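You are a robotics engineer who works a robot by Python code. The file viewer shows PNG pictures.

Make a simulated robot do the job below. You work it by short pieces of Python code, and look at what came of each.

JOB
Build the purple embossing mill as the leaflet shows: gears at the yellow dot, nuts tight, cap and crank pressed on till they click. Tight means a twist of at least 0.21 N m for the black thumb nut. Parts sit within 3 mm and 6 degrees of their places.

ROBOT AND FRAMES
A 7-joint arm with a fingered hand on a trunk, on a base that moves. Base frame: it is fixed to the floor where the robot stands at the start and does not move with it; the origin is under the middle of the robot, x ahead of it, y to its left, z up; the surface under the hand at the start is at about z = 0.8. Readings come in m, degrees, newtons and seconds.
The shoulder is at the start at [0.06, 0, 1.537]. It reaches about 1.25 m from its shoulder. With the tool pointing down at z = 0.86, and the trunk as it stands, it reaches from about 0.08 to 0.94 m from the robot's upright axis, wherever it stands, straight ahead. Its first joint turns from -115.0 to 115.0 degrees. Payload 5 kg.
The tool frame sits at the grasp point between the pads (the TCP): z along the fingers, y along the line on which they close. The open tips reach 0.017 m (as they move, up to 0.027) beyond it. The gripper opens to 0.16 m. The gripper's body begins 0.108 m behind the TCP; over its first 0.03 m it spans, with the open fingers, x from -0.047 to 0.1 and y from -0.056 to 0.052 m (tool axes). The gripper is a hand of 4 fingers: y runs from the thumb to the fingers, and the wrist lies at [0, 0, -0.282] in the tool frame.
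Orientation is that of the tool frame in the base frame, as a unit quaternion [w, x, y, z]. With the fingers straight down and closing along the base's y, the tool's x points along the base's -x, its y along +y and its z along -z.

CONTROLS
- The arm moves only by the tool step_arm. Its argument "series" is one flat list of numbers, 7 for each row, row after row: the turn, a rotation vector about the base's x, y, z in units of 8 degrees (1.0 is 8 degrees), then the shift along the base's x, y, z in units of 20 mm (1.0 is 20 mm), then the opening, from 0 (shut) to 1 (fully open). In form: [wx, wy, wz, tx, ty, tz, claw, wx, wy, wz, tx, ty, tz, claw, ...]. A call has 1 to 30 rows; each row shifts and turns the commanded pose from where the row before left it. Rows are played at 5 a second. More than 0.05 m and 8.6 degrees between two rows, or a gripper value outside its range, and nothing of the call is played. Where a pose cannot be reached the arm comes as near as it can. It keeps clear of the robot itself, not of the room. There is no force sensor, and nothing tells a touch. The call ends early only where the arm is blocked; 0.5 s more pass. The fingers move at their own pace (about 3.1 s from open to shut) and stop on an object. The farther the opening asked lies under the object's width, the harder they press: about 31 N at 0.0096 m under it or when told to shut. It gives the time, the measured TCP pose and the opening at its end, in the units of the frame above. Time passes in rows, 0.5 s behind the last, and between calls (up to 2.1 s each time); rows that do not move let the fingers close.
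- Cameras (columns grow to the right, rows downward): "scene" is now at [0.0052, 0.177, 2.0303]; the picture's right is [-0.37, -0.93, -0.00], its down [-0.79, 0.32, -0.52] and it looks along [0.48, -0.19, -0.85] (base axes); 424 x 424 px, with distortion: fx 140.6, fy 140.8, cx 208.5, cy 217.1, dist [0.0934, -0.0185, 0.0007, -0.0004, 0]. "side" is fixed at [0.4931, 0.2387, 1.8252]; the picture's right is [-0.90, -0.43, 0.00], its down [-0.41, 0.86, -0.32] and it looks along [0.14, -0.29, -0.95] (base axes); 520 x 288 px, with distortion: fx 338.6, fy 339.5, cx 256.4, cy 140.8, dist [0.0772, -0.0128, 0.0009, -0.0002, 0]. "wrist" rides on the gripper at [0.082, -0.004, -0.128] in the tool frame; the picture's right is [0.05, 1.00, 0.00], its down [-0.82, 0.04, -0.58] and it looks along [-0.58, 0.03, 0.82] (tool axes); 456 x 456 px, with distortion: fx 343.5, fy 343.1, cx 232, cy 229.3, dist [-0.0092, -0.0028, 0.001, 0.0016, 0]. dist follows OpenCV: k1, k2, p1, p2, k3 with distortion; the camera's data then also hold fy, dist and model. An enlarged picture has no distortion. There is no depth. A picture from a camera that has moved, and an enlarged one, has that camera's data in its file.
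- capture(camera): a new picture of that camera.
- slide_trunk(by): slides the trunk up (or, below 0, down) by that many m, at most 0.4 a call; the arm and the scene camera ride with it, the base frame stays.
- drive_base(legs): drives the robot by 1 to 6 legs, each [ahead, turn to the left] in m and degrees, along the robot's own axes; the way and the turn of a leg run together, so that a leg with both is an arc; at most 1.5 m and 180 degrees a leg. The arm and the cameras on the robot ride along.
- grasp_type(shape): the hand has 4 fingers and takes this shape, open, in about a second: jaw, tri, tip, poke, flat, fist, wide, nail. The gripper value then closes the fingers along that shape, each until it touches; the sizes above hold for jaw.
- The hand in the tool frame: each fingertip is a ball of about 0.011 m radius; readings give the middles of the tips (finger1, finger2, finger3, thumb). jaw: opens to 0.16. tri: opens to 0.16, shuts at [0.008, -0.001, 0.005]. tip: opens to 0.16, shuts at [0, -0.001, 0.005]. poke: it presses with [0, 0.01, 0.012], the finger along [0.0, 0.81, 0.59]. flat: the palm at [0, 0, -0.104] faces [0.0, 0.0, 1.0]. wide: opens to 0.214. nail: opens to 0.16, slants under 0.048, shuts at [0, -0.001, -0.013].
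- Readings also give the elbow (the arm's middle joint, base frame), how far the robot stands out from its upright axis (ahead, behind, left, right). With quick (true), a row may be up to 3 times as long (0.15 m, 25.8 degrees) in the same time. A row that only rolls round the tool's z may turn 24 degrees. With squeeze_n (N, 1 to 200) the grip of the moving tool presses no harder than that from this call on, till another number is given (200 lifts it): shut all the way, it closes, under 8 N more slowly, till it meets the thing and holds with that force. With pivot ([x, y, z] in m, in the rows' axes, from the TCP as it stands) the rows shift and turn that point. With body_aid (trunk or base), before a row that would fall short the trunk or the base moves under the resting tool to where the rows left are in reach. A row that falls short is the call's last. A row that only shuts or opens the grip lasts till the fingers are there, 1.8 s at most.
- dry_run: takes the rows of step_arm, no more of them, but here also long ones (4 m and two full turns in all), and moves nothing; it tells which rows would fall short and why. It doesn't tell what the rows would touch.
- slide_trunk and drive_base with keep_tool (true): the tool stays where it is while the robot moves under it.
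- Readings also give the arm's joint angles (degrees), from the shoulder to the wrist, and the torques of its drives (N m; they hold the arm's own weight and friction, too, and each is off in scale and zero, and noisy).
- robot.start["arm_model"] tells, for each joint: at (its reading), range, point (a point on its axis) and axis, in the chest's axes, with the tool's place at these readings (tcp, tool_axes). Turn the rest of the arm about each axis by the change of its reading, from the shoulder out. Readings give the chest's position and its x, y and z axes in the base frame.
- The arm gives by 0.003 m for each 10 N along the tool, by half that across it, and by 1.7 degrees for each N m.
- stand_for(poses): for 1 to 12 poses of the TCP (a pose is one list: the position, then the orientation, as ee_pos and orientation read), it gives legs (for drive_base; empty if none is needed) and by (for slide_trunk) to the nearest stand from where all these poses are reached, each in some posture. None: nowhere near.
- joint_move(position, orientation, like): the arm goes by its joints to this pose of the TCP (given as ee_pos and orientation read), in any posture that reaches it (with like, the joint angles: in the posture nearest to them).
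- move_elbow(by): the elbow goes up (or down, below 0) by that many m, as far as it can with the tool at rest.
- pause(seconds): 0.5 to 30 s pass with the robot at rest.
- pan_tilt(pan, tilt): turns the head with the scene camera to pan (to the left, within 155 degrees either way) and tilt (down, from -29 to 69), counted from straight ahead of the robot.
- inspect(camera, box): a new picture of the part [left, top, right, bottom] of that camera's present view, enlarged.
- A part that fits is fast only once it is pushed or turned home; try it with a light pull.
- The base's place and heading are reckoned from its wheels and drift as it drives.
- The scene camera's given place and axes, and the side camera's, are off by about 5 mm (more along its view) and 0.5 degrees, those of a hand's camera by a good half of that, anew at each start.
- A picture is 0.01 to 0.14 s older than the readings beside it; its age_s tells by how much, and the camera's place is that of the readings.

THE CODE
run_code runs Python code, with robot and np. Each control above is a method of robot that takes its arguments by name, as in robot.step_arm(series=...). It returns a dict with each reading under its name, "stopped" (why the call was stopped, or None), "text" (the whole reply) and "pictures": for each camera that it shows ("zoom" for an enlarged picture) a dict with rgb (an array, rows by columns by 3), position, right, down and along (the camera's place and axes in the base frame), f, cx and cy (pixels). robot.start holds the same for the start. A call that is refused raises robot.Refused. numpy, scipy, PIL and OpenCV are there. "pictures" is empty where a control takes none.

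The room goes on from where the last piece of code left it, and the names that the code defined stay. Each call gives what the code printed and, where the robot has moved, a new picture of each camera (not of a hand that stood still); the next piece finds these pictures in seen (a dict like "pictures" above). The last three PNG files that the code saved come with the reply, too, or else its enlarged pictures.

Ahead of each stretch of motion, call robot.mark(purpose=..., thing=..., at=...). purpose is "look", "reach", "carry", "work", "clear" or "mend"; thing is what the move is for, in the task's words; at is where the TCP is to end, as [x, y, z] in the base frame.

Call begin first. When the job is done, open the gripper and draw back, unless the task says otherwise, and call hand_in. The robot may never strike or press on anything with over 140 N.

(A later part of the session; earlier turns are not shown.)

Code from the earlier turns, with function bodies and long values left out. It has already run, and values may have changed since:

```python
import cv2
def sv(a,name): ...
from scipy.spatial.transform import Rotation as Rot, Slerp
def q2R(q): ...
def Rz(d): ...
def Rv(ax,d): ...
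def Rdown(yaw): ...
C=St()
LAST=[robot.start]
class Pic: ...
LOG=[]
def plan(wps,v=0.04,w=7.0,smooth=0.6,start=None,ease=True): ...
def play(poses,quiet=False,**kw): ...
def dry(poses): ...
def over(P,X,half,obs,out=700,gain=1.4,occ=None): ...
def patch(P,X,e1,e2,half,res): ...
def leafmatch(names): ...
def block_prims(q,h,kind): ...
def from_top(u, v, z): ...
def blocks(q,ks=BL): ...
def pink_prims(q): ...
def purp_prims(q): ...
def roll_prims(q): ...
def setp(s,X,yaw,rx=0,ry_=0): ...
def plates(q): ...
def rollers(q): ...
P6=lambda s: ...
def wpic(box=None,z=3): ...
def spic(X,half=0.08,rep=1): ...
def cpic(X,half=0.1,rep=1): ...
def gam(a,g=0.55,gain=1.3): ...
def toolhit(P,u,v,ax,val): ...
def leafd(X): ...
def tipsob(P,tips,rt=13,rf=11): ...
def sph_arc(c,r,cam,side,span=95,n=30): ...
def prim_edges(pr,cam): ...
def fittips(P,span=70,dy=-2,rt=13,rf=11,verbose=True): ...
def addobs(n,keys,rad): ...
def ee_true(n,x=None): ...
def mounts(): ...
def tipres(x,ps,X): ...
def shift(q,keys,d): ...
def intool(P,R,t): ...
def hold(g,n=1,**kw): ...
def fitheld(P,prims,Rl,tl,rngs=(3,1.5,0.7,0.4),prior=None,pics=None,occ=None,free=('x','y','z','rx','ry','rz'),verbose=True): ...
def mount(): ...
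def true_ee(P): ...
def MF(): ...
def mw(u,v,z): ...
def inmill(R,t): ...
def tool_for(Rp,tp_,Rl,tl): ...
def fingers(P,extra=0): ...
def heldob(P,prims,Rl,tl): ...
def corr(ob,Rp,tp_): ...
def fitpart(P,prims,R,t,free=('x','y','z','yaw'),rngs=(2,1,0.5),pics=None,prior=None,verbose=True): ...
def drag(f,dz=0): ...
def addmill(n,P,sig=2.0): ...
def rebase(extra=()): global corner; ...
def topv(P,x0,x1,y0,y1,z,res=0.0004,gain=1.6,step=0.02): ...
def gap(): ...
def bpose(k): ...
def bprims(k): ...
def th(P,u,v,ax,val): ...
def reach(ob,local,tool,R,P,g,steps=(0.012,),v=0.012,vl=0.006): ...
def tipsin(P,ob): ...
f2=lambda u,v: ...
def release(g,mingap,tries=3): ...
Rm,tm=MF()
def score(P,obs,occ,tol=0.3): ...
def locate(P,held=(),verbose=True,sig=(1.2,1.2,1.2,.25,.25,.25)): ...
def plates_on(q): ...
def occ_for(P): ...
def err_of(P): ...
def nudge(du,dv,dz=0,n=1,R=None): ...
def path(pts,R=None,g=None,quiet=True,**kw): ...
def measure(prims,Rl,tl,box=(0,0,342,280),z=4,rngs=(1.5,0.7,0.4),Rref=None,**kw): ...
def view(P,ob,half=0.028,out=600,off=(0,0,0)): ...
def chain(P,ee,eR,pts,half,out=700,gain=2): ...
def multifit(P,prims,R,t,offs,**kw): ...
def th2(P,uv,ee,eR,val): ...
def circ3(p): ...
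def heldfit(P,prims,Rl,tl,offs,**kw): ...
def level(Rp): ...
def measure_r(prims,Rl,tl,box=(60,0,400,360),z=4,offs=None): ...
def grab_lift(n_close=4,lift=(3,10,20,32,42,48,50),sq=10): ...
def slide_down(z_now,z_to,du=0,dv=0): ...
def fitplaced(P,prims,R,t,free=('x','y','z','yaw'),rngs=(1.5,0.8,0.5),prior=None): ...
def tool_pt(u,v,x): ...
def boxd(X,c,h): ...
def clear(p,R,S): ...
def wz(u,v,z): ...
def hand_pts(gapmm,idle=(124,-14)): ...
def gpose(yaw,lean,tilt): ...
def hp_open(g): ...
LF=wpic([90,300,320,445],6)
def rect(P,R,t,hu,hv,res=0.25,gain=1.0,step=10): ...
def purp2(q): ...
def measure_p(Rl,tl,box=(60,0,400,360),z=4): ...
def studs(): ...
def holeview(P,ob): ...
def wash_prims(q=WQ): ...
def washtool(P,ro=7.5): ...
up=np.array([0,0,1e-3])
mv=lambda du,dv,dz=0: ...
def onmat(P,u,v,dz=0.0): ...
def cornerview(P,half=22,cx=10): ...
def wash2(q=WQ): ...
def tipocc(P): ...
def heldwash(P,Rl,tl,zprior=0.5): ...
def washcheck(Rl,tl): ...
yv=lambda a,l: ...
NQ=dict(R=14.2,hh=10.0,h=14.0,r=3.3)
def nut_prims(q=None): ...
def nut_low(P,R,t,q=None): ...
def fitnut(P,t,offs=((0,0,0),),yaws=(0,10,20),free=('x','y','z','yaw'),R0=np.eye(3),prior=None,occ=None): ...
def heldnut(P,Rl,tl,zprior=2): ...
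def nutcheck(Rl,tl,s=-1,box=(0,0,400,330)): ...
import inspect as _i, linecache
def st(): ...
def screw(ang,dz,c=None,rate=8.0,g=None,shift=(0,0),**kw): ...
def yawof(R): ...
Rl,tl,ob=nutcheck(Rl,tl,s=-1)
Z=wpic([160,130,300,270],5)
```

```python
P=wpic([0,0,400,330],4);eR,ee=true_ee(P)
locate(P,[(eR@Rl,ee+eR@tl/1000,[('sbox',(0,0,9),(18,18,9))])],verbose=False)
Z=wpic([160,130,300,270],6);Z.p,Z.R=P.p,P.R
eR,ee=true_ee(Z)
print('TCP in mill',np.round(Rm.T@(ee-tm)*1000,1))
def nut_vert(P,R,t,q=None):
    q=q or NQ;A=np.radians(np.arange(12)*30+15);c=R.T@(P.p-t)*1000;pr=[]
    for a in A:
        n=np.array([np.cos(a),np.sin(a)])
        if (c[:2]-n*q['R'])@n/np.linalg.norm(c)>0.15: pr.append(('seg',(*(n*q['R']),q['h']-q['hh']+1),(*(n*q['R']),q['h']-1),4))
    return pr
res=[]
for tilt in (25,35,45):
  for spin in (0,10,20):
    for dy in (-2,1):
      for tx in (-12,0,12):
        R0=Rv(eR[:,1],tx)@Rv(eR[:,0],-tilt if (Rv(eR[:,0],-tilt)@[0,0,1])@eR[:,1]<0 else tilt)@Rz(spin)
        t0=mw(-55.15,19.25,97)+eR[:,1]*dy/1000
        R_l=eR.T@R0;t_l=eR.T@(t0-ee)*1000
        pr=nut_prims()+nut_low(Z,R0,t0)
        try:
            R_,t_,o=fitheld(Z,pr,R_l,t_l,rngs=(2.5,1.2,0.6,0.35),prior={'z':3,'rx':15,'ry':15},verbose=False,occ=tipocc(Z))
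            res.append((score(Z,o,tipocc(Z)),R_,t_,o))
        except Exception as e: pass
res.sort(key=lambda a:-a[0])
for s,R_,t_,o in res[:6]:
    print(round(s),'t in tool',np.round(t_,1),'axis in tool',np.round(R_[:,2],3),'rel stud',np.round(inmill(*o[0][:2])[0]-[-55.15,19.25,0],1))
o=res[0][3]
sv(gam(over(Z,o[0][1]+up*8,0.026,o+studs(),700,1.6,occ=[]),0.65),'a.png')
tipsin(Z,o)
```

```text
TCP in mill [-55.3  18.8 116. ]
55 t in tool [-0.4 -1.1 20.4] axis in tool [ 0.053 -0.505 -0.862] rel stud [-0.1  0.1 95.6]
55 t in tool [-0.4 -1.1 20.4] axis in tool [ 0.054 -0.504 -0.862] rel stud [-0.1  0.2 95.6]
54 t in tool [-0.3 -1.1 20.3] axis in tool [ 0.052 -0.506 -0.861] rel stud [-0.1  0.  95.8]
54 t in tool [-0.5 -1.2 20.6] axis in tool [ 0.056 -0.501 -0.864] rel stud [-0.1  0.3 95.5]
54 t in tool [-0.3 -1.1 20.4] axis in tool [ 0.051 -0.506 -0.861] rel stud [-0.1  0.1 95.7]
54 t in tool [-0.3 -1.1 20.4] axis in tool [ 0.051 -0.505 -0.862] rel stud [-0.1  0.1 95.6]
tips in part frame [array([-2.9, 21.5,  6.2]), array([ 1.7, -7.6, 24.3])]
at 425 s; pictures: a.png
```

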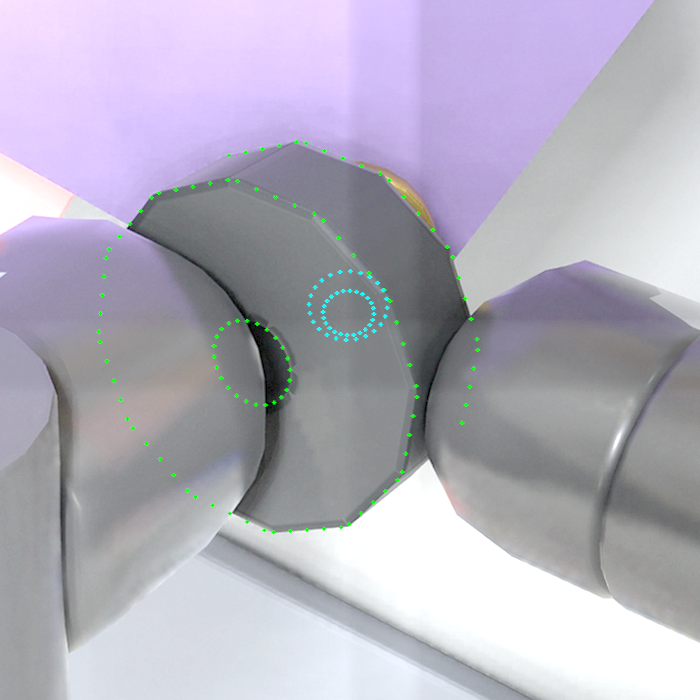

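```python
for r in LOG[-60:]:
    if r.get('shape')=='tip':
        t=np.array(r['fingertips'])*1000
        print(r['t'],r['grip_width'],np.round(t[1],1),np.round(t[3],1),round(t[1,1]-t[3,1]-24,1), np.round(t[0],0))
print()
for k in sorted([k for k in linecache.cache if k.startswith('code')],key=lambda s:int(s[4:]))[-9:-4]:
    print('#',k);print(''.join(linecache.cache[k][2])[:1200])
```

```text
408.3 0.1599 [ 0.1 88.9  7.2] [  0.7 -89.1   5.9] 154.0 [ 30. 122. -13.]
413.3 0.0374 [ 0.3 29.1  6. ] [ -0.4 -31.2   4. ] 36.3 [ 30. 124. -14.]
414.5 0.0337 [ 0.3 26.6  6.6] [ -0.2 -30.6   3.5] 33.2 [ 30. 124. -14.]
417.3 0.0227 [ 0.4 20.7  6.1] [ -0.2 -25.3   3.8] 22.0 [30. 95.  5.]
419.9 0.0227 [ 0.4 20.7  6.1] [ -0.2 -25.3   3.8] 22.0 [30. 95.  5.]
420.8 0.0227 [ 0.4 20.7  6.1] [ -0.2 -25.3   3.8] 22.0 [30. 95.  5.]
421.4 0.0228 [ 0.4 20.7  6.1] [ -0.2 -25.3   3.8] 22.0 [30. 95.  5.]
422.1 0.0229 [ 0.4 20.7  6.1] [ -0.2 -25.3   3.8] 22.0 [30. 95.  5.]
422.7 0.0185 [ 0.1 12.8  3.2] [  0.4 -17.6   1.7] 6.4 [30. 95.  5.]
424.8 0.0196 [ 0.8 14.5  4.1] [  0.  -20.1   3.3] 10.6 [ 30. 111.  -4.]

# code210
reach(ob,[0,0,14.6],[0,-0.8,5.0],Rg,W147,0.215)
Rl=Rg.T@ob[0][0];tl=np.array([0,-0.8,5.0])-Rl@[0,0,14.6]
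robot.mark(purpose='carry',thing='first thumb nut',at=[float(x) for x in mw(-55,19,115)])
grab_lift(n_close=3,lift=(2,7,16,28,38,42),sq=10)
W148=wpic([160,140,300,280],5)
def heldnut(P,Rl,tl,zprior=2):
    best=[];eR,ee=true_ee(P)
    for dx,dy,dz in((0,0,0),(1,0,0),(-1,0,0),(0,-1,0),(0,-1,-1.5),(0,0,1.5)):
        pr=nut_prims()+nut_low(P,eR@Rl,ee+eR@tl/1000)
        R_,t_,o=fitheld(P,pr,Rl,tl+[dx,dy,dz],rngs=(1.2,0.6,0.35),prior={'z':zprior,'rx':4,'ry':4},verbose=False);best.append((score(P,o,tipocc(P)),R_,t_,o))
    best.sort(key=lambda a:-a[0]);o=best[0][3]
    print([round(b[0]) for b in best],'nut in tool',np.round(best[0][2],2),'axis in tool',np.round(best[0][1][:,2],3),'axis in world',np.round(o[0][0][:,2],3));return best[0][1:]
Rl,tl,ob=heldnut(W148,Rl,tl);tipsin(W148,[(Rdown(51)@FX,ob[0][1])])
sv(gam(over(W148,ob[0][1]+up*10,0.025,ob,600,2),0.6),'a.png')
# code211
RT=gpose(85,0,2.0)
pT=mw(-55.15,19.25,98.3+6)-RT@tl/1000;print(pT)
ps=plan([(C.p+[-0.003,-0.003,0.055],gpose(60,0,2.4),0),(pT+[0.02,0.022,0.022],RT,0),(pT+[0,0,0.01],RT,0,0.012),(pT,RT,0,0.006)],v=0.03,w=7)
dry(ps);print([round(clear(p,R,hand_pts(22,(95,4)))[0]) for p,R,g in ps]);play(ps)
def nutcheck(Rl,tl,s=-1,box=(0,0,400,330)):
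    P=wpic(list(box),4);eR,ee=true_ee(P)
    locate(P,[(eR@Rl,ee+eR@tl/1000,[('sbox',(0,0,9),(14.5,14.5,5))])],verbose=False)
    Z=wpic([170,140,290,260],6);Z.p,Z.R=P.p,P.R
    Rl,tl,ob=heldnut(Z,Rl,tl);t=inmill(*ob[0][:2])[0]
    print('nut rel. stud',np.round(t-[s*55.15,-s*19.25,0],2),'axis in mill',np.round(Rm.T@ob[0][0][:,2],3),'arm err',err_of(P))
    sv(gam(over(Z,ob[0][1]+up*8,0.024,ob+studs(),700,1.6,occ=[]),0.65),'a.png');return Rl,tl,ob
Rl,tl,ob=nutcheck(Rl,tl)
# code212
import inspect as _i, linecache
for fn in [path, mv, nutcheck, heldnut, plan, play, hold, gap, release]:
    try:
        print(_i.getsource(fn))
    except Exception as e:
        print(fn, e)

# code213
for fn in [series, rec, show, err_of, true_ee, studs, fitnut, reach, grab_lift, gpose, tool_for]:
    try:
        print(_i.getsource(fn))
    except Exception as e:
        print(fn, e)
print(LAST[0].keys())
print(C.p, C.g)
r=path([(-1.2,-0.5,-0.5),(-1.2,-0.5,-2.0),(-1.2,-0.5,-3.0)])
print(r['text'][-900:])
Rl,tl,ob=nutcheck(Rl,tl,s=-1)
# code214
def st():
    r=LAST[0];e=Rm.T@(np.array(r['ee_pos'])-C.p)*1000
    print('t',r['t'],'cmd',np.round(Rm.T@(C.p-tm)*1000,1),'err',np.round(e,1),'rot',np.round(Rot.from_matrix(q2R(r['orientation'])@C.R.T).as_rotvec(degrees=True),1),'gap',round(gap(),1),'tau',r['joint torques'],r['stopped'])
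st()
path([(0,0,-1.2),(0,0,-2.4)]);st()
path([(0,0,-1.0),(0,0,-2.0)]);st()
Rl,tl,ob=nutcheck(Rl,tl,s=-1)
at 425 s; pictures: none, as the robot has not moved
```

```python
def nutfit_any(tilts=(0,12,24,36),s=-1,z0=96,box=(130,110,310,290),spins=(0,10,20),loc=True,dirs=None):
    P=wpic([0,0,400,330],4);eR,ee=true_ee(P)
    locate(P,[(np.eye(3),mw(s*55.15,-s*19.25,z0),[('sbox',(0,0,9),(20,20,9))])],verbose=False)
    Z=wpic(list(box),5);Z.p,Z.R=P.p,P.R;eR,ee=true_ee(Z);res=[]
    for tilt in tilts:
      for spin in spins:
        R0=Rv(eR[:,0],-tilt if (Rv(eR[:,0],-1)@[0,0,1])@eR[:,1]<eR[2,1] else tilt)@Rz(spin)
        t0=mw(s*55.15,-s*19.25,z0);pr=nut_prims()+nut_low(Z,R0,t0)
        try:
            R_,t_,o=fitheld(Z,pr,eR.T@R0,eR.T@(t0-ee)*1000,rngs=(2.5,1.2,0.6,0.35),prior={'z':3,'rx':15,'ry':15},verbose=False,occ=tipocc(Z));res.append((score(Z,o,tipocc(Z)),R_,t_,o))
        except Exception as e: pass
    res.sort(key=lambda a:-a[0])
    for sc,R_,t_,o in res[:3]:
        print(round(sc),'t in tool',np.round(t_,1),'axis in tool',np.round(R_[:,2],3),'tilt',round(np.degrees(np.arccos(o[0][0][2,2])),1),'rel stud',np.round(inmill(*o[0][:2])[0]-[s*55.15,-s*19.25,0],1))
    o=res[0][3];print('TCP in mill',np.round(Rm.T@(ee-tm)*1000,1),'arm err',err_of(Z));tipsin(Z,o)
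    sv(gam(over(Z,o[0][1]+up*8,0.028,o+studs(),700,1.6,occ=[]),0.65),'a.png');return Z,res[0][1],res[0][2],o
yh=C.R[:,1].copy();yh[2]=0;yh/=np.linalg.norm(yh);P0r=C.p.copy()
robot.mark(purpose='mend',thing='first black thumb nut (tilted on the stud)',at=[float(x) for x in P0r+yh*0.014+up*10])
play([(P0r+yh*y/1000+up*z,C.R,0.09) for y,z in ((0.7,2.0),(1.5,3.0),(3,3.8),(5,5.0),(7,6.2))],quiet=True);st()
print(LAST[0]['fingertips'])
Z,R_,t_,o=nutfit_any()
```

```text
t 426.3 cmd [-62.1  14.5 122. ] err [2.3 1.2 0.1] rot [ 0.1 -0.1  0.2] gap 11.9 tau [0.3, -38.57, 4.78, -9.42, 0.44, 0.16, 0.23] None
[[0.0302, 0.1194, -0.011], [0.0005, 0.0157, 0.0057], [-0.0297, 0.1189, -0.0107], [0.0007, -0.0202, 0.0032]]
51 t in tool [-0.6 -7.4 24.4] axis in tool [ 0.027 -0.528 -0.849] tilt 34.1 rel stud [ 0.  -0.4 96. ]
51 t in tool [-0.5 -7.4 24.2] axis in tool [ 0.03  -0.527 -0.849] tilt 34.0 rel stud [ 0.1 -0.4 96.2]
50 t in tool [-0.8 -7.2 24.6] axis in tool [ 0.028 -0.537 -0.843] tilt 34.7 rel stud [-0.2 -0.2 95.8]
TCP in mill [-60.3  15.  120.6] arm err [ 1.73  0.52 -1.41]
tips in part frame [array([-1.9, 29.4,  3.7]), array([-0.6,  0.3, 24.8])]
at 426 s; pictures: scene, wrist, side, a.png
```

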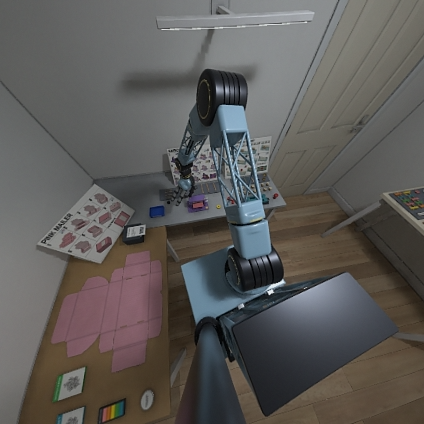

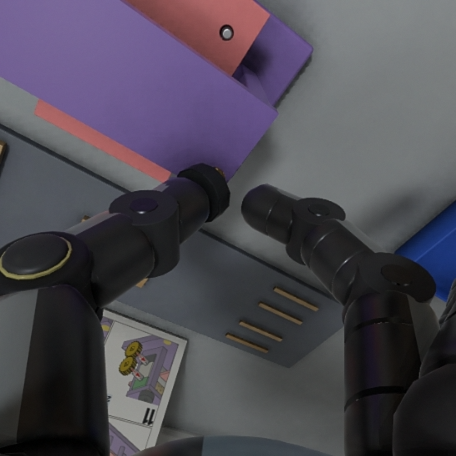

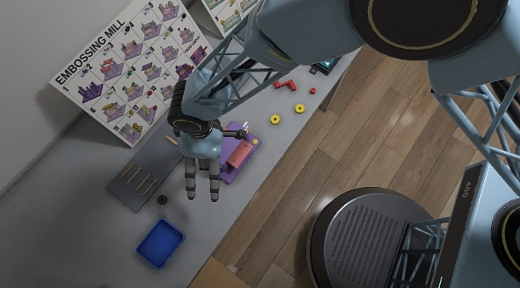

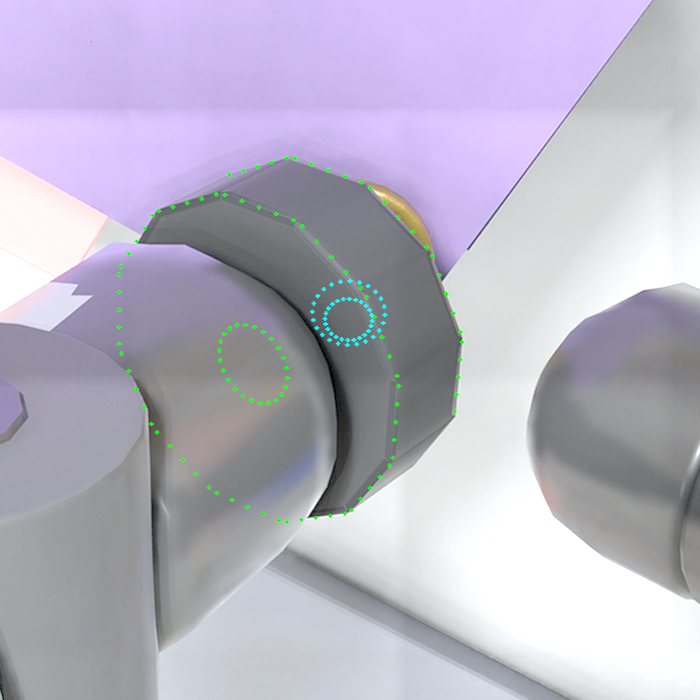

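```python
play([(P0r+yh*y/1000+up*z,C.R,0.09) for y,z in ((8.5,6.9),(10,7.6),(11.5,8.2))],quiet=True);st()
print(LAST[0]['fingertips'])
Z,R_,t_,o=nutfit_any()
```

```text
t 427.6 cmd [-65.9  12.2 124. ] err [ 2.   0.2 -0.1] rot [-0.1 -0.   0.2] gap 15.8 tau [-2.12, -37.34, 6.38, -7.27, 0.86, 0.17, 0.34] None
[[0.03, 0.1248, -0.015], [0.0006, 0.0181, 0.0055], [-0.0291, 0.1253, -0.0154], [0.0, -0.0217, 0.005]]
51 t in tool [ -0.6 -10.1  26.7] axis in tool [ 0.025 -0.424 -0.905] tilt 27.1 rel stud [-0.1 -0.4 95.7]
49 t in tool [ -0.5 -10.   26.6] axis in tool [ 0.027 -0.429 -0.903] tilt 27.4 rel stud [-0.2 -0.5 95.8]
44 t in tool [ -0.8 -10.   27.1] axis in tool [ 0.023 -0.433 -0.901] tilt 27.6 rel stud [-0.4 -0.3 95.3]
TCP in mill [-62.8  13.5 122.7] arm err [ 3.1   1.32 -1.36]
tips in part frame [array([-1.9, 34.5,  7.2]), array([ 0.1, -1.3, 24.5])]
at 428 s; pictures: scene, wrist, side, a.png
```

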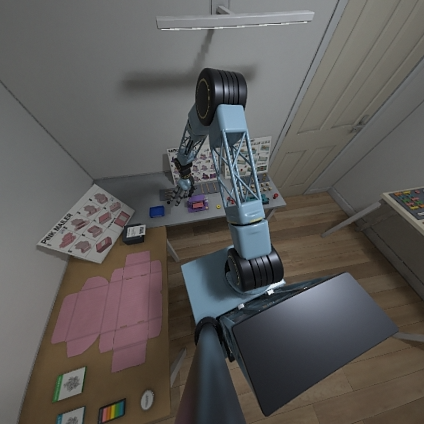

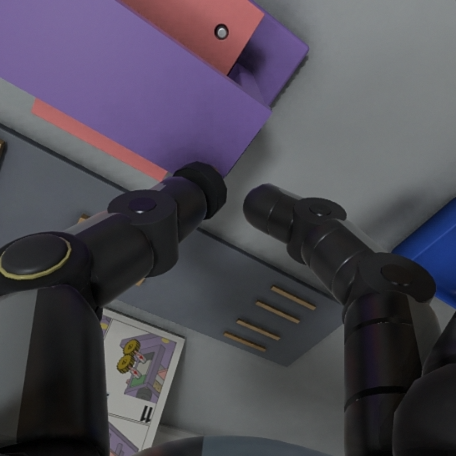

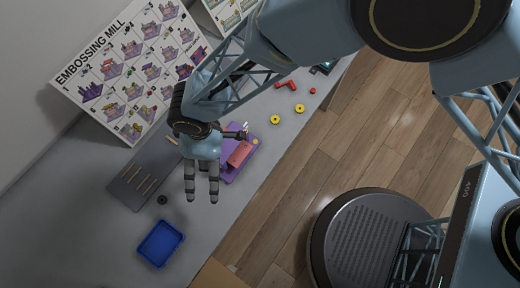

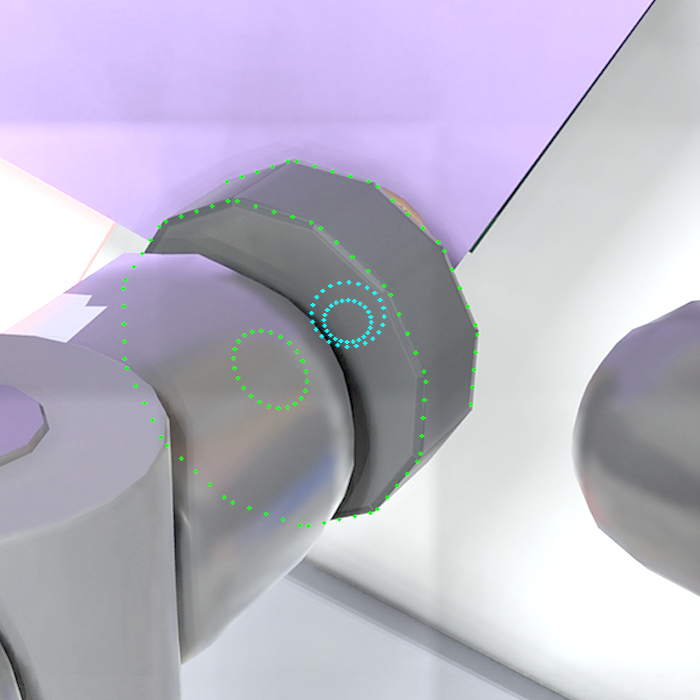

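```python
play([(P0r+yh*y/1000+up*z,C.R,0.09) for y,z in ((13,9.2),(14.3,10.1),(15.5,10.9))],quiet=True);st()
print(LAST[0]['fingertips'])
Z,R_,t_,o=nutfit_any(tilts=(0,10,20,28))
```

```text
t 429.0 cmd [-69.4  10.1 126.7] err [ 0.7  0.9 -1. ] rot [ 0.1 -0.1  0.3] gap 11.3 tau [0.19, -36.45, 4.15, -8.8, 0.41, 0.21, 0.17] None
[[0.03, 0.1248, -0.015], [0.0006, 0.0181, 0.0055], [-0.0291, 0.1253, -0.0154], [-0.0001, -0.0172, 0.003]]
41 t in tool [  0.5 -16.6  30.7] axis in tool [-0.05   0.035 -0.998] tilt 2.7 rel stud [ 0.3 -0.8 94. ]
41 t in tool [  0.8 -16.3  30. ] axis in tool [-0.05   0.013 -0.999] tilt 3.0 rel stud [ 0.3 -1.2 94.7]
41 t in tool [ -0.5 -16.9  32.2] axis in tool [-0.015  0.067 -0.998] tilt 2.0 rel stud [-0.   0.2 92.5]
TCP in mill [-68.4  10.7 125.3] arm err [ 1.02  0.6  -1.48]
tips in part frame [array([-1.5, 33.8, 26.4]), array([-0.8, -1.6, 27.7])]
at 429 s; pictures: scene, wrist, side, a.png
```

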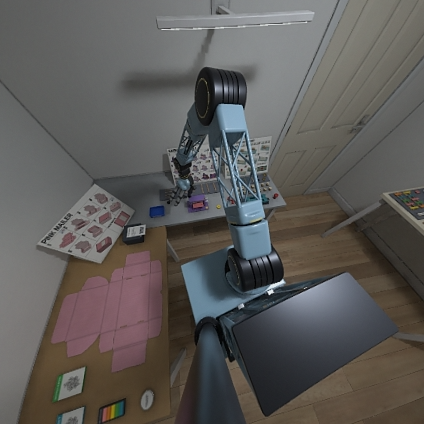

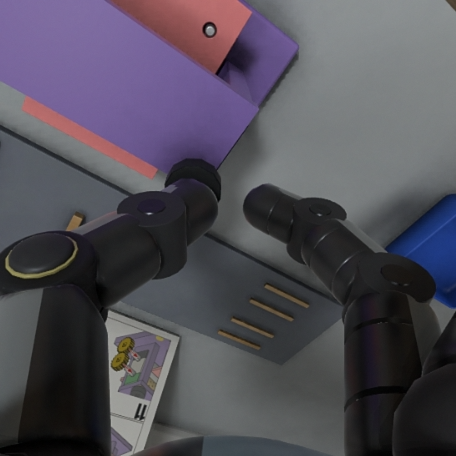

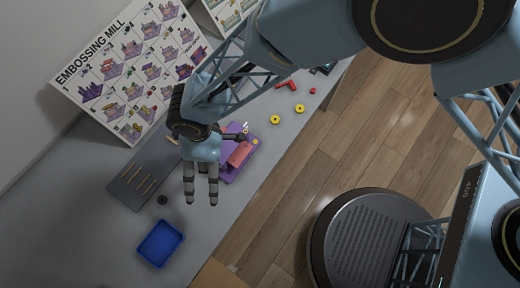

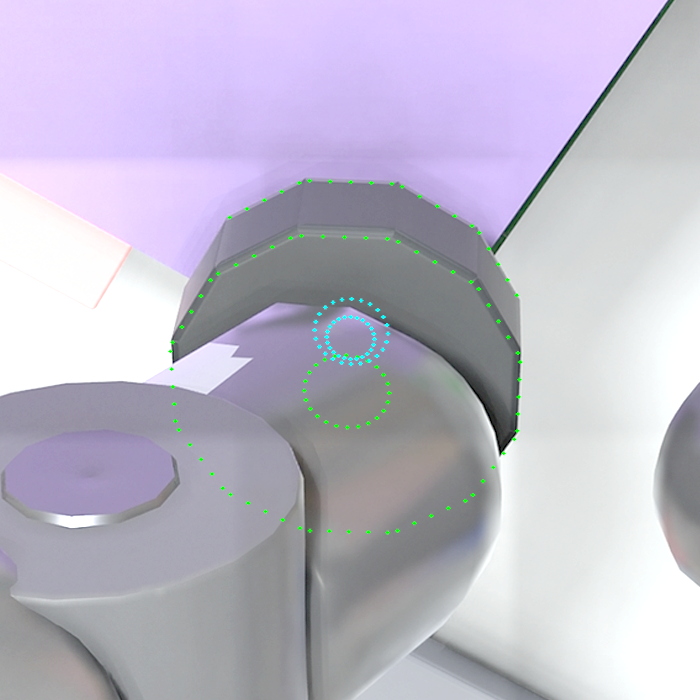

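```python
Rg=gpose(81,0,2.0)
pA=mw(-55.15-1.0,19.25-0.6,128)+Rg[:,1]*0.0008
robot.mark(purpose='reach',thing='first black thumb nut',at=[float(x) for x in pA-up*20])
ps=plan([(C.p+up*3-yh*0.002,gpose(26,0,2),0.15),(pA+up*2,gpose(60,0,2),0.24),(pA,Rg,0.24)],v=0.006,w=7.5)
print(len(ps));play(ps,quiet=True);st()
Z,R_,t_,o=nutfit_any(tilts=(0,),z0=93,box=(160,120,300,260))
print('nut yaw',yawof(o[0][0]))
```

```text
10
t 431.4 cmd [-56.1  17.9 128. ] err [ 0.9  0.5 -0.7] rot [-0.2 -0.   0.1] gap 38.4 tau [0.12, -40.41, 6.0, -9.78, 0.25, 0.26, 0.3] None
93 t in tool [-0.1 -1.3 32.8] axis in tool [ 0.001  0.044 -0.999] tilt 0.9 rel stud [ 0.1 -0.1 93.5]
93 t in tool [-0.1 -1.2 32.7] axis in tool [-0.002  0.037 -0.999] tilt 0.5 rel stud [ 0.2 -0.2 93.6]
92 t in tool [-0.3 -1.3 32.9] axis in tool [ 0.005  0.043 -0.999] tilt 0.9 rel stud [-0.  -0.1 93.4]
TCP in mill [-54.9  18.7 126.4] arm err [ 1.29  0.88 -1.67]
tips in part frame [array([-26.6,  15. ,  27.8]), array([ 27.7, -15.8,  27.6])]
nut yaw -159.2258835106149
at 431 s; pictures: scene, wrist, side, a.png
```

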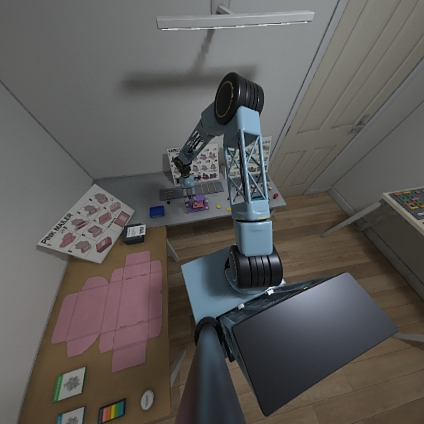

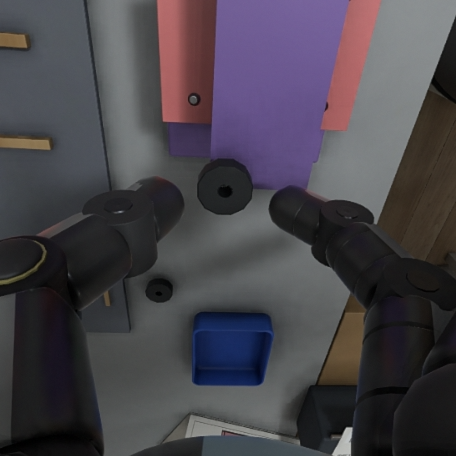

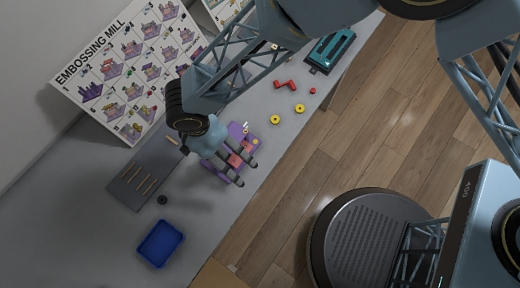

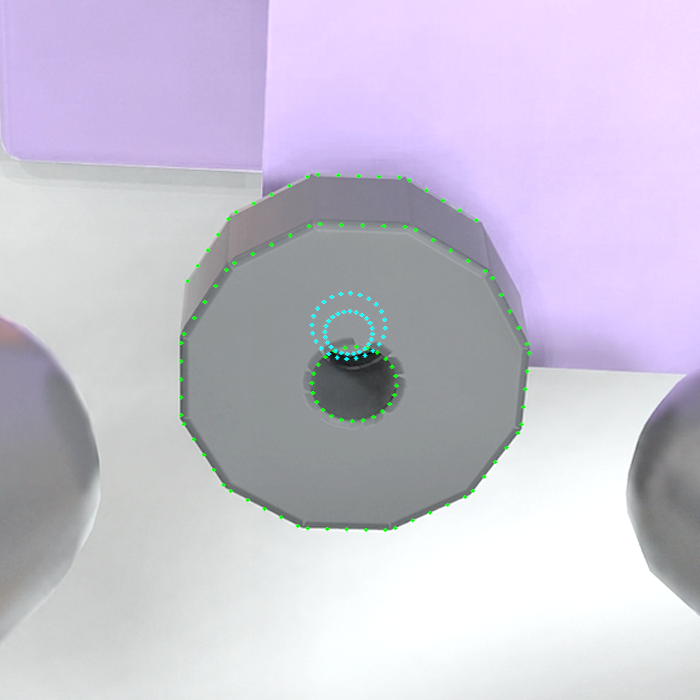

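```python
Rg=gpose(81,0,0.5)
CL=mw(-55.15-1.1,19.25-0.8,111.2)   # commanded axis point
pG=CL+Rg[:,1]*0.0008
play(plan([(pG+up*6,Rg,0.22),(pG,Rg,0.21,0.004)],v=0.007),quiet=True);st()
play([(pG,Rg,0)]*3,quiet=True,squeeze_n=14);st()
robot.mark(purpose='work',thing='first black thumb nut',at=[float(x) for x in pG-up*2])
screw(96,1.2,c=CL);st()
print(LAST[0]['fingertips'])
Z,R_,t_,o=nutfit_any(tilts=(0,),z0=93,box=(160,130,300,270))
```

```text
t 432.8 cmd [-56.2  17.7 111.2] err [ 0.1  0.8 -1.4] rot [ 0.1 -0.  -0.1] gap 32.9 tau [0.06, -40.82, 6.89, -8.72, 0.08, 0.09, 0.4] None
t 434.8 cmd [-56.2  17.7 111.2] err [ 0.4  0.8 -1.7] rot [ 0.1 -0.  -0. ] gap 21.2 tau [0.38, -40.73, 7.0, -9.72, -0.03, -0.13, 0.35] None
t 437.6 cmd [-57.   18.5 110. ] err [ 1.9  0.7 -0.6] rot [-0.2 -0.1 -0.3] gap 19.5 tau [-2.08, -40.01, 2.83, -9.91, 0.46, -0.53, 0.17] None
[[0.03, 0.0936, 0.0053], [0.0, 0.0199, 0.0057], [-0.0306, 0.0942, 0.0057], [0.0003, -0.0236, 0.0038]]
77 t in tool [ 0.2 -0.  15.2] axis in tool [-0.021 -0.02  -1.   ] tilt 1.8 rel stud [-0.2  0.1 92.2]
77 t in tool [ 0.1  0.1 15.4] axis in tool [-0.018 -0.025 -1.   ] tilt 1.9 rel stud [-0.3  0.2 92.1]
65 t in tool [ 0.2  0.2 15.5] axis in tool [-0.022 -0.027 -0.999] tilt 2.1 rel stud [-0.4  0.1 91.9]
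TCP in mill [-55.3  19.5 107.4] arm err [ 1.77  0.99 -2.57]
tips in part frame [array([ 9.9, 17.5,  9.1]), array([-11.8, -20.2,  11.9])]
at 438 s; pictures: scene, wrist, side, a.png
```

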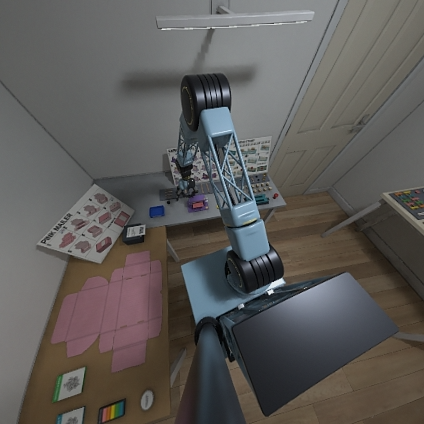

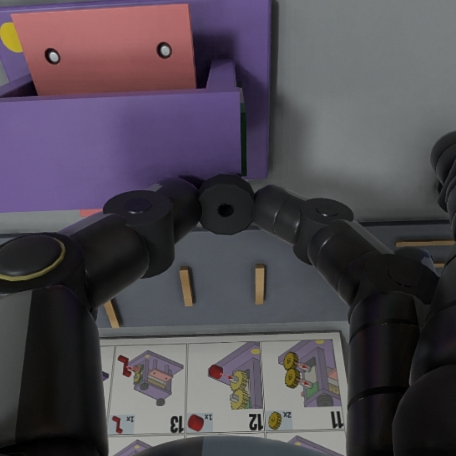

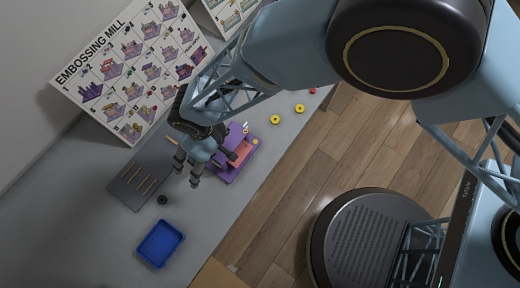

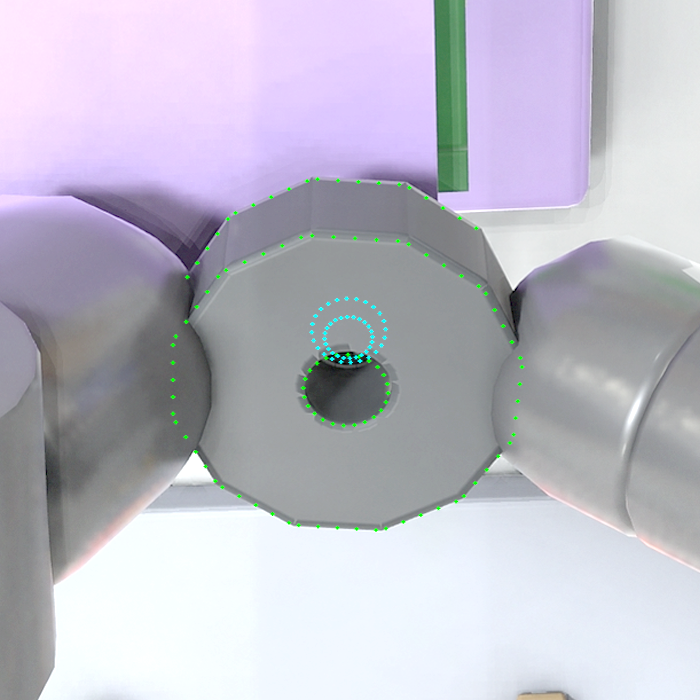

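```python
screw(90,-0.3,c=CL);st()
print(LAST[0]['fingertips'])
Z,R_,t_,o=nutfit_any(tilts=(0,),z0=91.5,box=(160,130,300,270))
print('nut yaw in tool',(yawof(o[0][0])-yawof(C.R)+15)%30-15, 'hand yaw',yawof(C.R))
```

```text
t 440.4 cmd [-56.2  19.2 110.3] err [ 0.6 -0.3 -0.6] rot [ 0.  -0.2  0. ] gap 19.7 tau [0.52, -40.39, -3.94, -12.13, 0.32, -1.03, 0.15] None
[[0.03, 0.0936, 0.0053], [0.0, 0.0199, 0.0057], [-0.0306, 0.0942, 0.0057], [0.0005, -0.0238, 0.0033]]
76 t in tool [ 0.5 -0.6 14.8] axis in tool [-0.038  0.022 -0.999] tilt 2.3 rel stud [-0.4 -0.5 93.3]
74 t in tool [ 0.4 -0.6 15. ] axis in tool [-0.034  0.023 -0.999] tilt 2.1 rel stud [-0.3 -0.5 93.1]
68 t in tool [-0.3 -0.5 16.2] axis in tool [-0.026  0.008 -1.   ] tilt 1.7 rel stud [ 0.4 -0.4 91.9]
TCP in mill [-55.   19.1 108.1] arm err [ 1.19 -0.13 -2.21]
tips in part frame [array([17.9, -9.7,  9.6]), array([-20.5,  11.4,  11. ])]
nut yaw in tool -1.7401454477728464 hand yaw -105.0
at 440 s; pictures: scene, wrist, side, a.png
```

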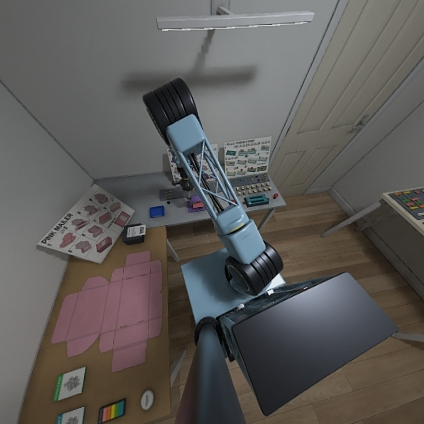

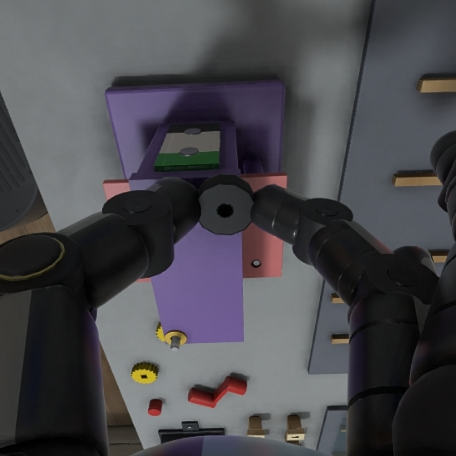

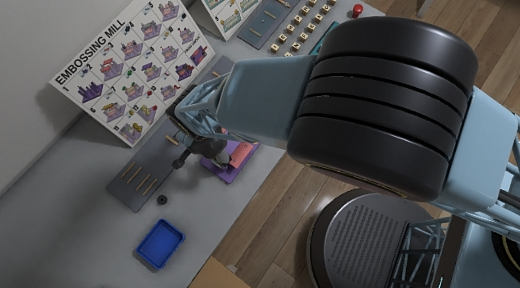

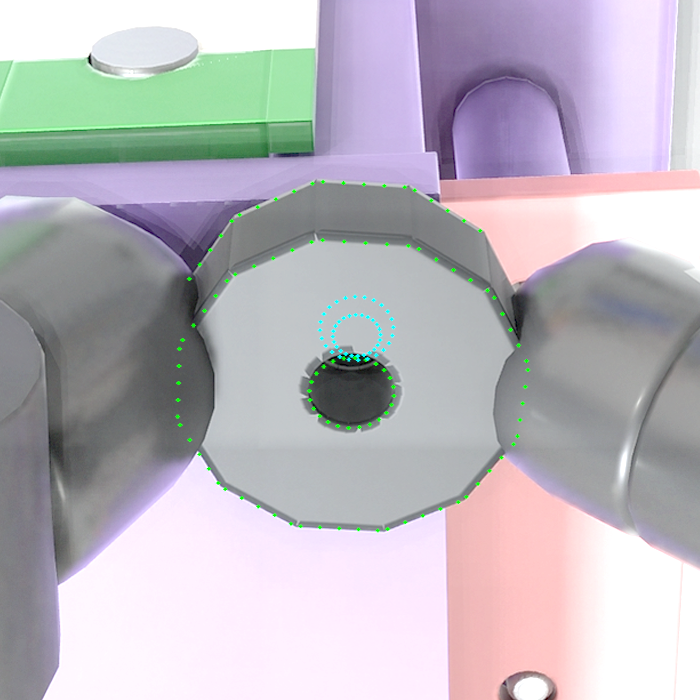

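```python
st();print(yawof(C.R))
def nutz(Z,o,s=-1):
    R=Rz(yawof(o[0][0])+180);out=[]
    for z0 in (90,91.5,93):
        t=mw(s*55.15,-s*19.25,z0)
        q=fitpart(Z,nut_prims()+nut_low(Z,R,t),R,t,free=('z','yaw'),rngs=(1.5,0.8,0.4),verbose=False)
        out.append((round(score(Z,q,tipocc(Z))),round((q[0][1][2]-tm[2])*1000,2)))
    return out
print(nutz(Z,o))
Zz=wpic([195,180,255,240],6);sv(gam(cv2.resize(Zz.rgb,(720,720),interpolation=cv2.INTER_CUBIC),0.45),'a.png')
```

```text
t 440.4 cmd [-56.2  19.2 110.3] err [ 0.6 -0.3 -0.6] rot [ 0.  -0.2  0. ] gap 19.7 tau [0.52, -40.39, -3.94, -12.13, 0.32, -1.03, 0.15] None
-105.0
[(59, np.float64(93.24)), (60, np.float64(93.31)), (59, np.float64(93.38))]
at 440 s; pictures: a.png
```

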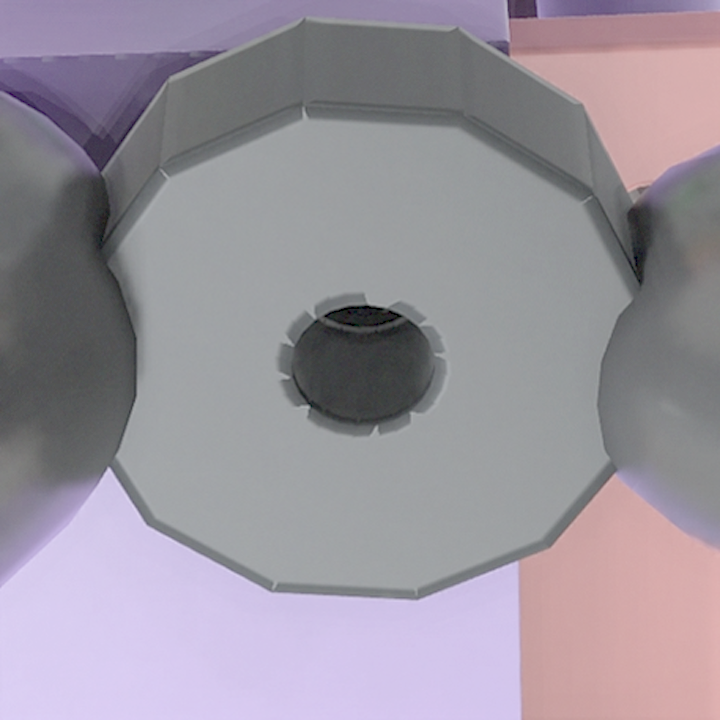

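```python
Zz=wpic([150,315,200,365],6);a=cv2.resize(Zz.rgb,(600,600),interpolation=cv2.INTER_CUBIC)
Zz.p,Zz.R=Z.p,Z.R
ob2=[(Rm,tm,[('circ',(55.15,-19.25,z),2,3.0) for z in(89.8,93.5,97.2)])]
b=over(Zz,mw(55.15,-19.25,93),0.016,ob2,600,1.0,occ=[])
sv(np.hstack([a,b]),'a.png')
print(type(LF), getattr(LF,'shape',None))
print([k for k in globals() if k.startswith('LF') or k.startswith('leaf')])
```

```text
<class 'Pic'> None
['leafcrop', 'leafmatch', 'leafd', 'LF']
at 440 s; pictures: a.png
```

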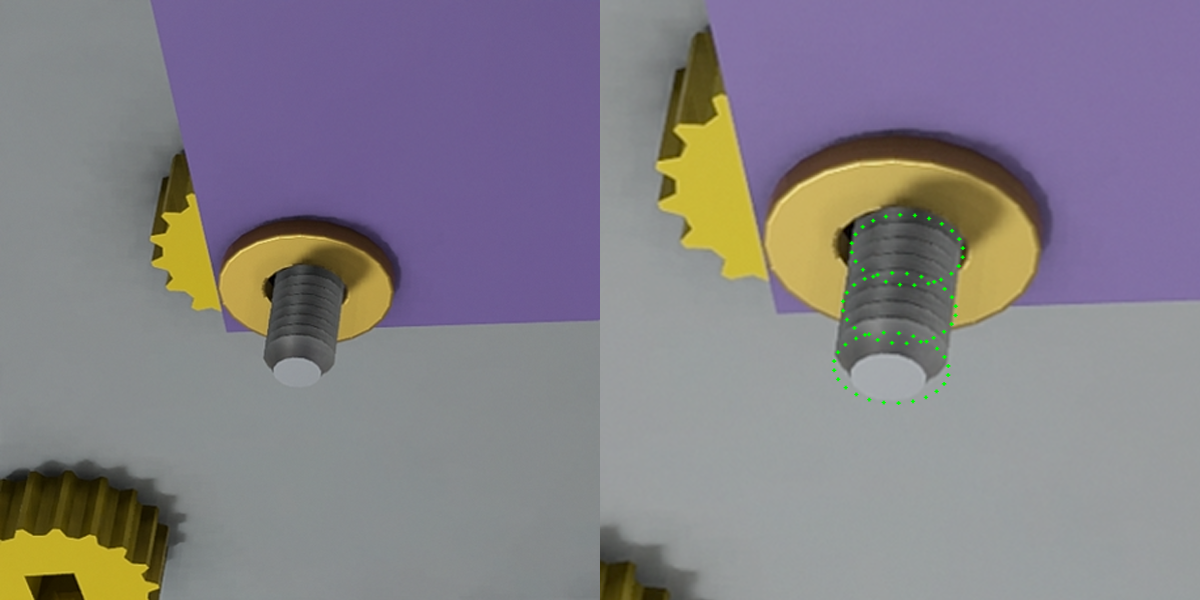

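```python
def rolls(ang,rate=16.,ramp=(0.45,0.8)):
    n=int(np.ceil(abs(ang)/rate+2*(len(ramp)-sum(ramp))));w=np.ones(n)
    for i,f in enumerate(ramp):
        if n>2*len(ramp): w[i]=w[-1-i]=f
    return np.cumsum(w)/w.sum()*ang
def rollp(ang,g,rate=16.,p=None,R=None):
    p=C.p.copy() if p is None else p;R=C.R.copy() if R is None else R
    return [(p,R@Rz(a),g) for a in rolls(ang,rate)]   # + = clockwise seen from above
print(yawof(C.R@Rz(10)))
ps=rollp(75,0,14);dry(ps);play(ps,quiet=True);st()
Z,R_,t_,o=nutfit_any(tilts=(0,),z0=92,box=(160,130,300,270));print(nutz(Z,o))
print('nut yaw in tool',(yawof(o[0][0])-yawof(C.R)+15)%30-15, 'hand yaw',yawof(C.R))
```

```text
-114.99962691583876
7 rows: every row is in reach
t 442.3 cmd [-56.2  19.2 110.3] err [ 0.8 -0.5 -1.5] rot [-0.2 -0.1 -0.3] gap 18.3 tau [0.6, -41.02, -8.78, -10.76, 0.46, -0.91, 0.31] None
72 t in tool [-0.3 -0.2 15.1] axis in tool [-0.022  0.024 -0.999] tilt 1.9 rel stud [-0.4 -0.2 92.2]
71 t in tool [-0.3  0.  15.1] axis in tool [-0.025 -0.006 -1.   ] tilt 2.2 rel stud [-0.2 -0.1 92.3]
68 t in tool [-1.   0.2 16. ] axis in tool [ 0.009 -0.014 -1.   ] tilt 1.5 rel stud [ 0.1 -0.8 91.4]
TCP in mill [-55.6  19.2 107.4] arm err [ 0.59 -0.02 -2.93]
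tips in part frame [array([ -8.8, -17.9,   9.9]), array([10.9, 19.6, 10.6])]
[(61, np.float64(92.75)), (60, np.float64(92.71)), (61, np.float64(92.78))]
nut yaw in tool -2.4895170252659113 hand yaw -179.99945456869293
at 442 s; pictures: scene, wrist, side, a.png
```

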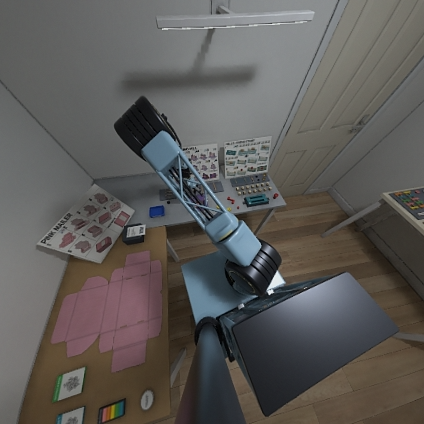

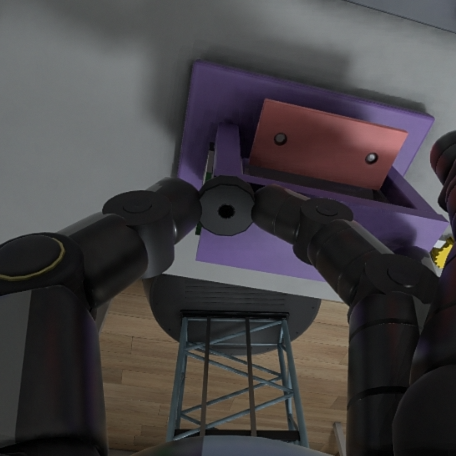

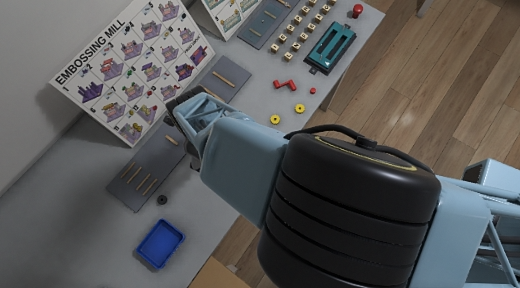

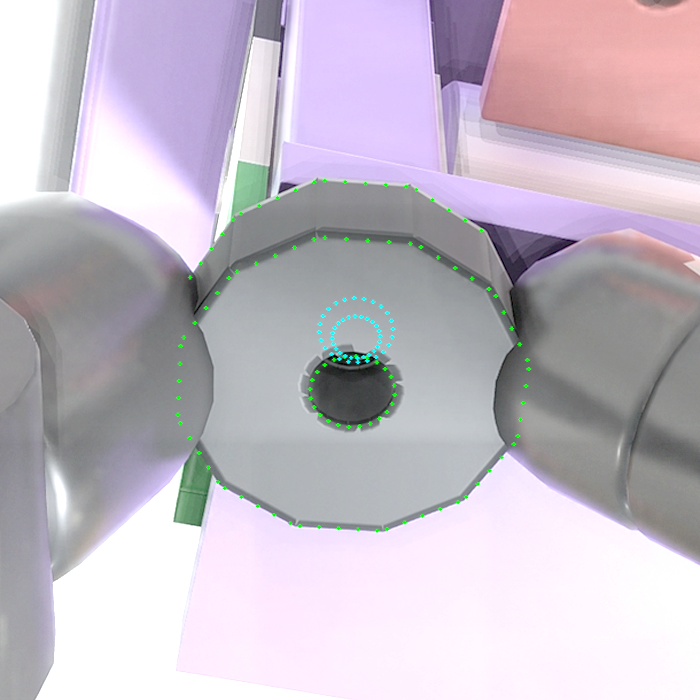

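```python
pLow=C.p.copy()
play([(pLow+up*0.8,C.R,0.24),(pLow+up*2.0,C.R,0.24)],quiet=True);st()
if gap()>31:
    ps=rollp(-267.5,0.24,20);dry(ps);play(ps,quiet=True);st()
    Z,R_,t_,o=nutfit_any(tilts=(0,),z0=92,box=(160,130,300,270));print(nutz(Z,o))
    print('nut yaw in tool',(yawof(o[0][0])-yawof(C.R)+15)%30-15, 'hand yaw',yawof(C.R))
```

```text
t 444.0 cmd [-56.2  19.2 112.3] err [ 1.  -0.5 -2.5] rot [-0.1 -0.2 -0. ] gap 38.0 tau [0.79, -39.32, -8.03, -9.02, -0.08, -0.15, 0.19] None
15 rows: every row is in reach
t 447.5 cmd [-56.2  19.2 112.3] err [ 0.4  0.7 -1.6] rot [ 0.2 -0.1  0.1] gap 38.0 tau [-0.11, -40.04, 6.65, -8.31, 0.17, -0.01, 0.14] None
93 t in tool [ 0.1  1.6 16.9] axis in tool [ 0.005 -0.004 -1.   ] tilt 1.5 rel stud [ 0.  -0.5 92.5]
92 t in tool [ 0.1  1.6 17. ] axis in tool [ 0.001 -0.003 -1.   ] tilt 1.5 rel stud [ 0.  -0.5 92.4]
82 t in tool [-0.1  1.5 17.5] axis in tool [-0.009 -0.002 -1.   ] tilt 1.6 rel stud [-0.2 -0.4 91.9]
TCP in mill [-55.3  19.8 109.4] arm err [ 0.85  0.59 -2.87]
tips in part frame [array([-24.7,  14.6,  10.7]), array([ 29.1, -16.1,  12.7])]
[(50, np.float64(92.49)), (50, np.float64(92.52)), (48, np.float64(92.49))]
nut yaw in tool 0.10260085490759252 hand yaw 87.49953899709416
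at 448 s; pictures: scene, wrist, side, a.png
```

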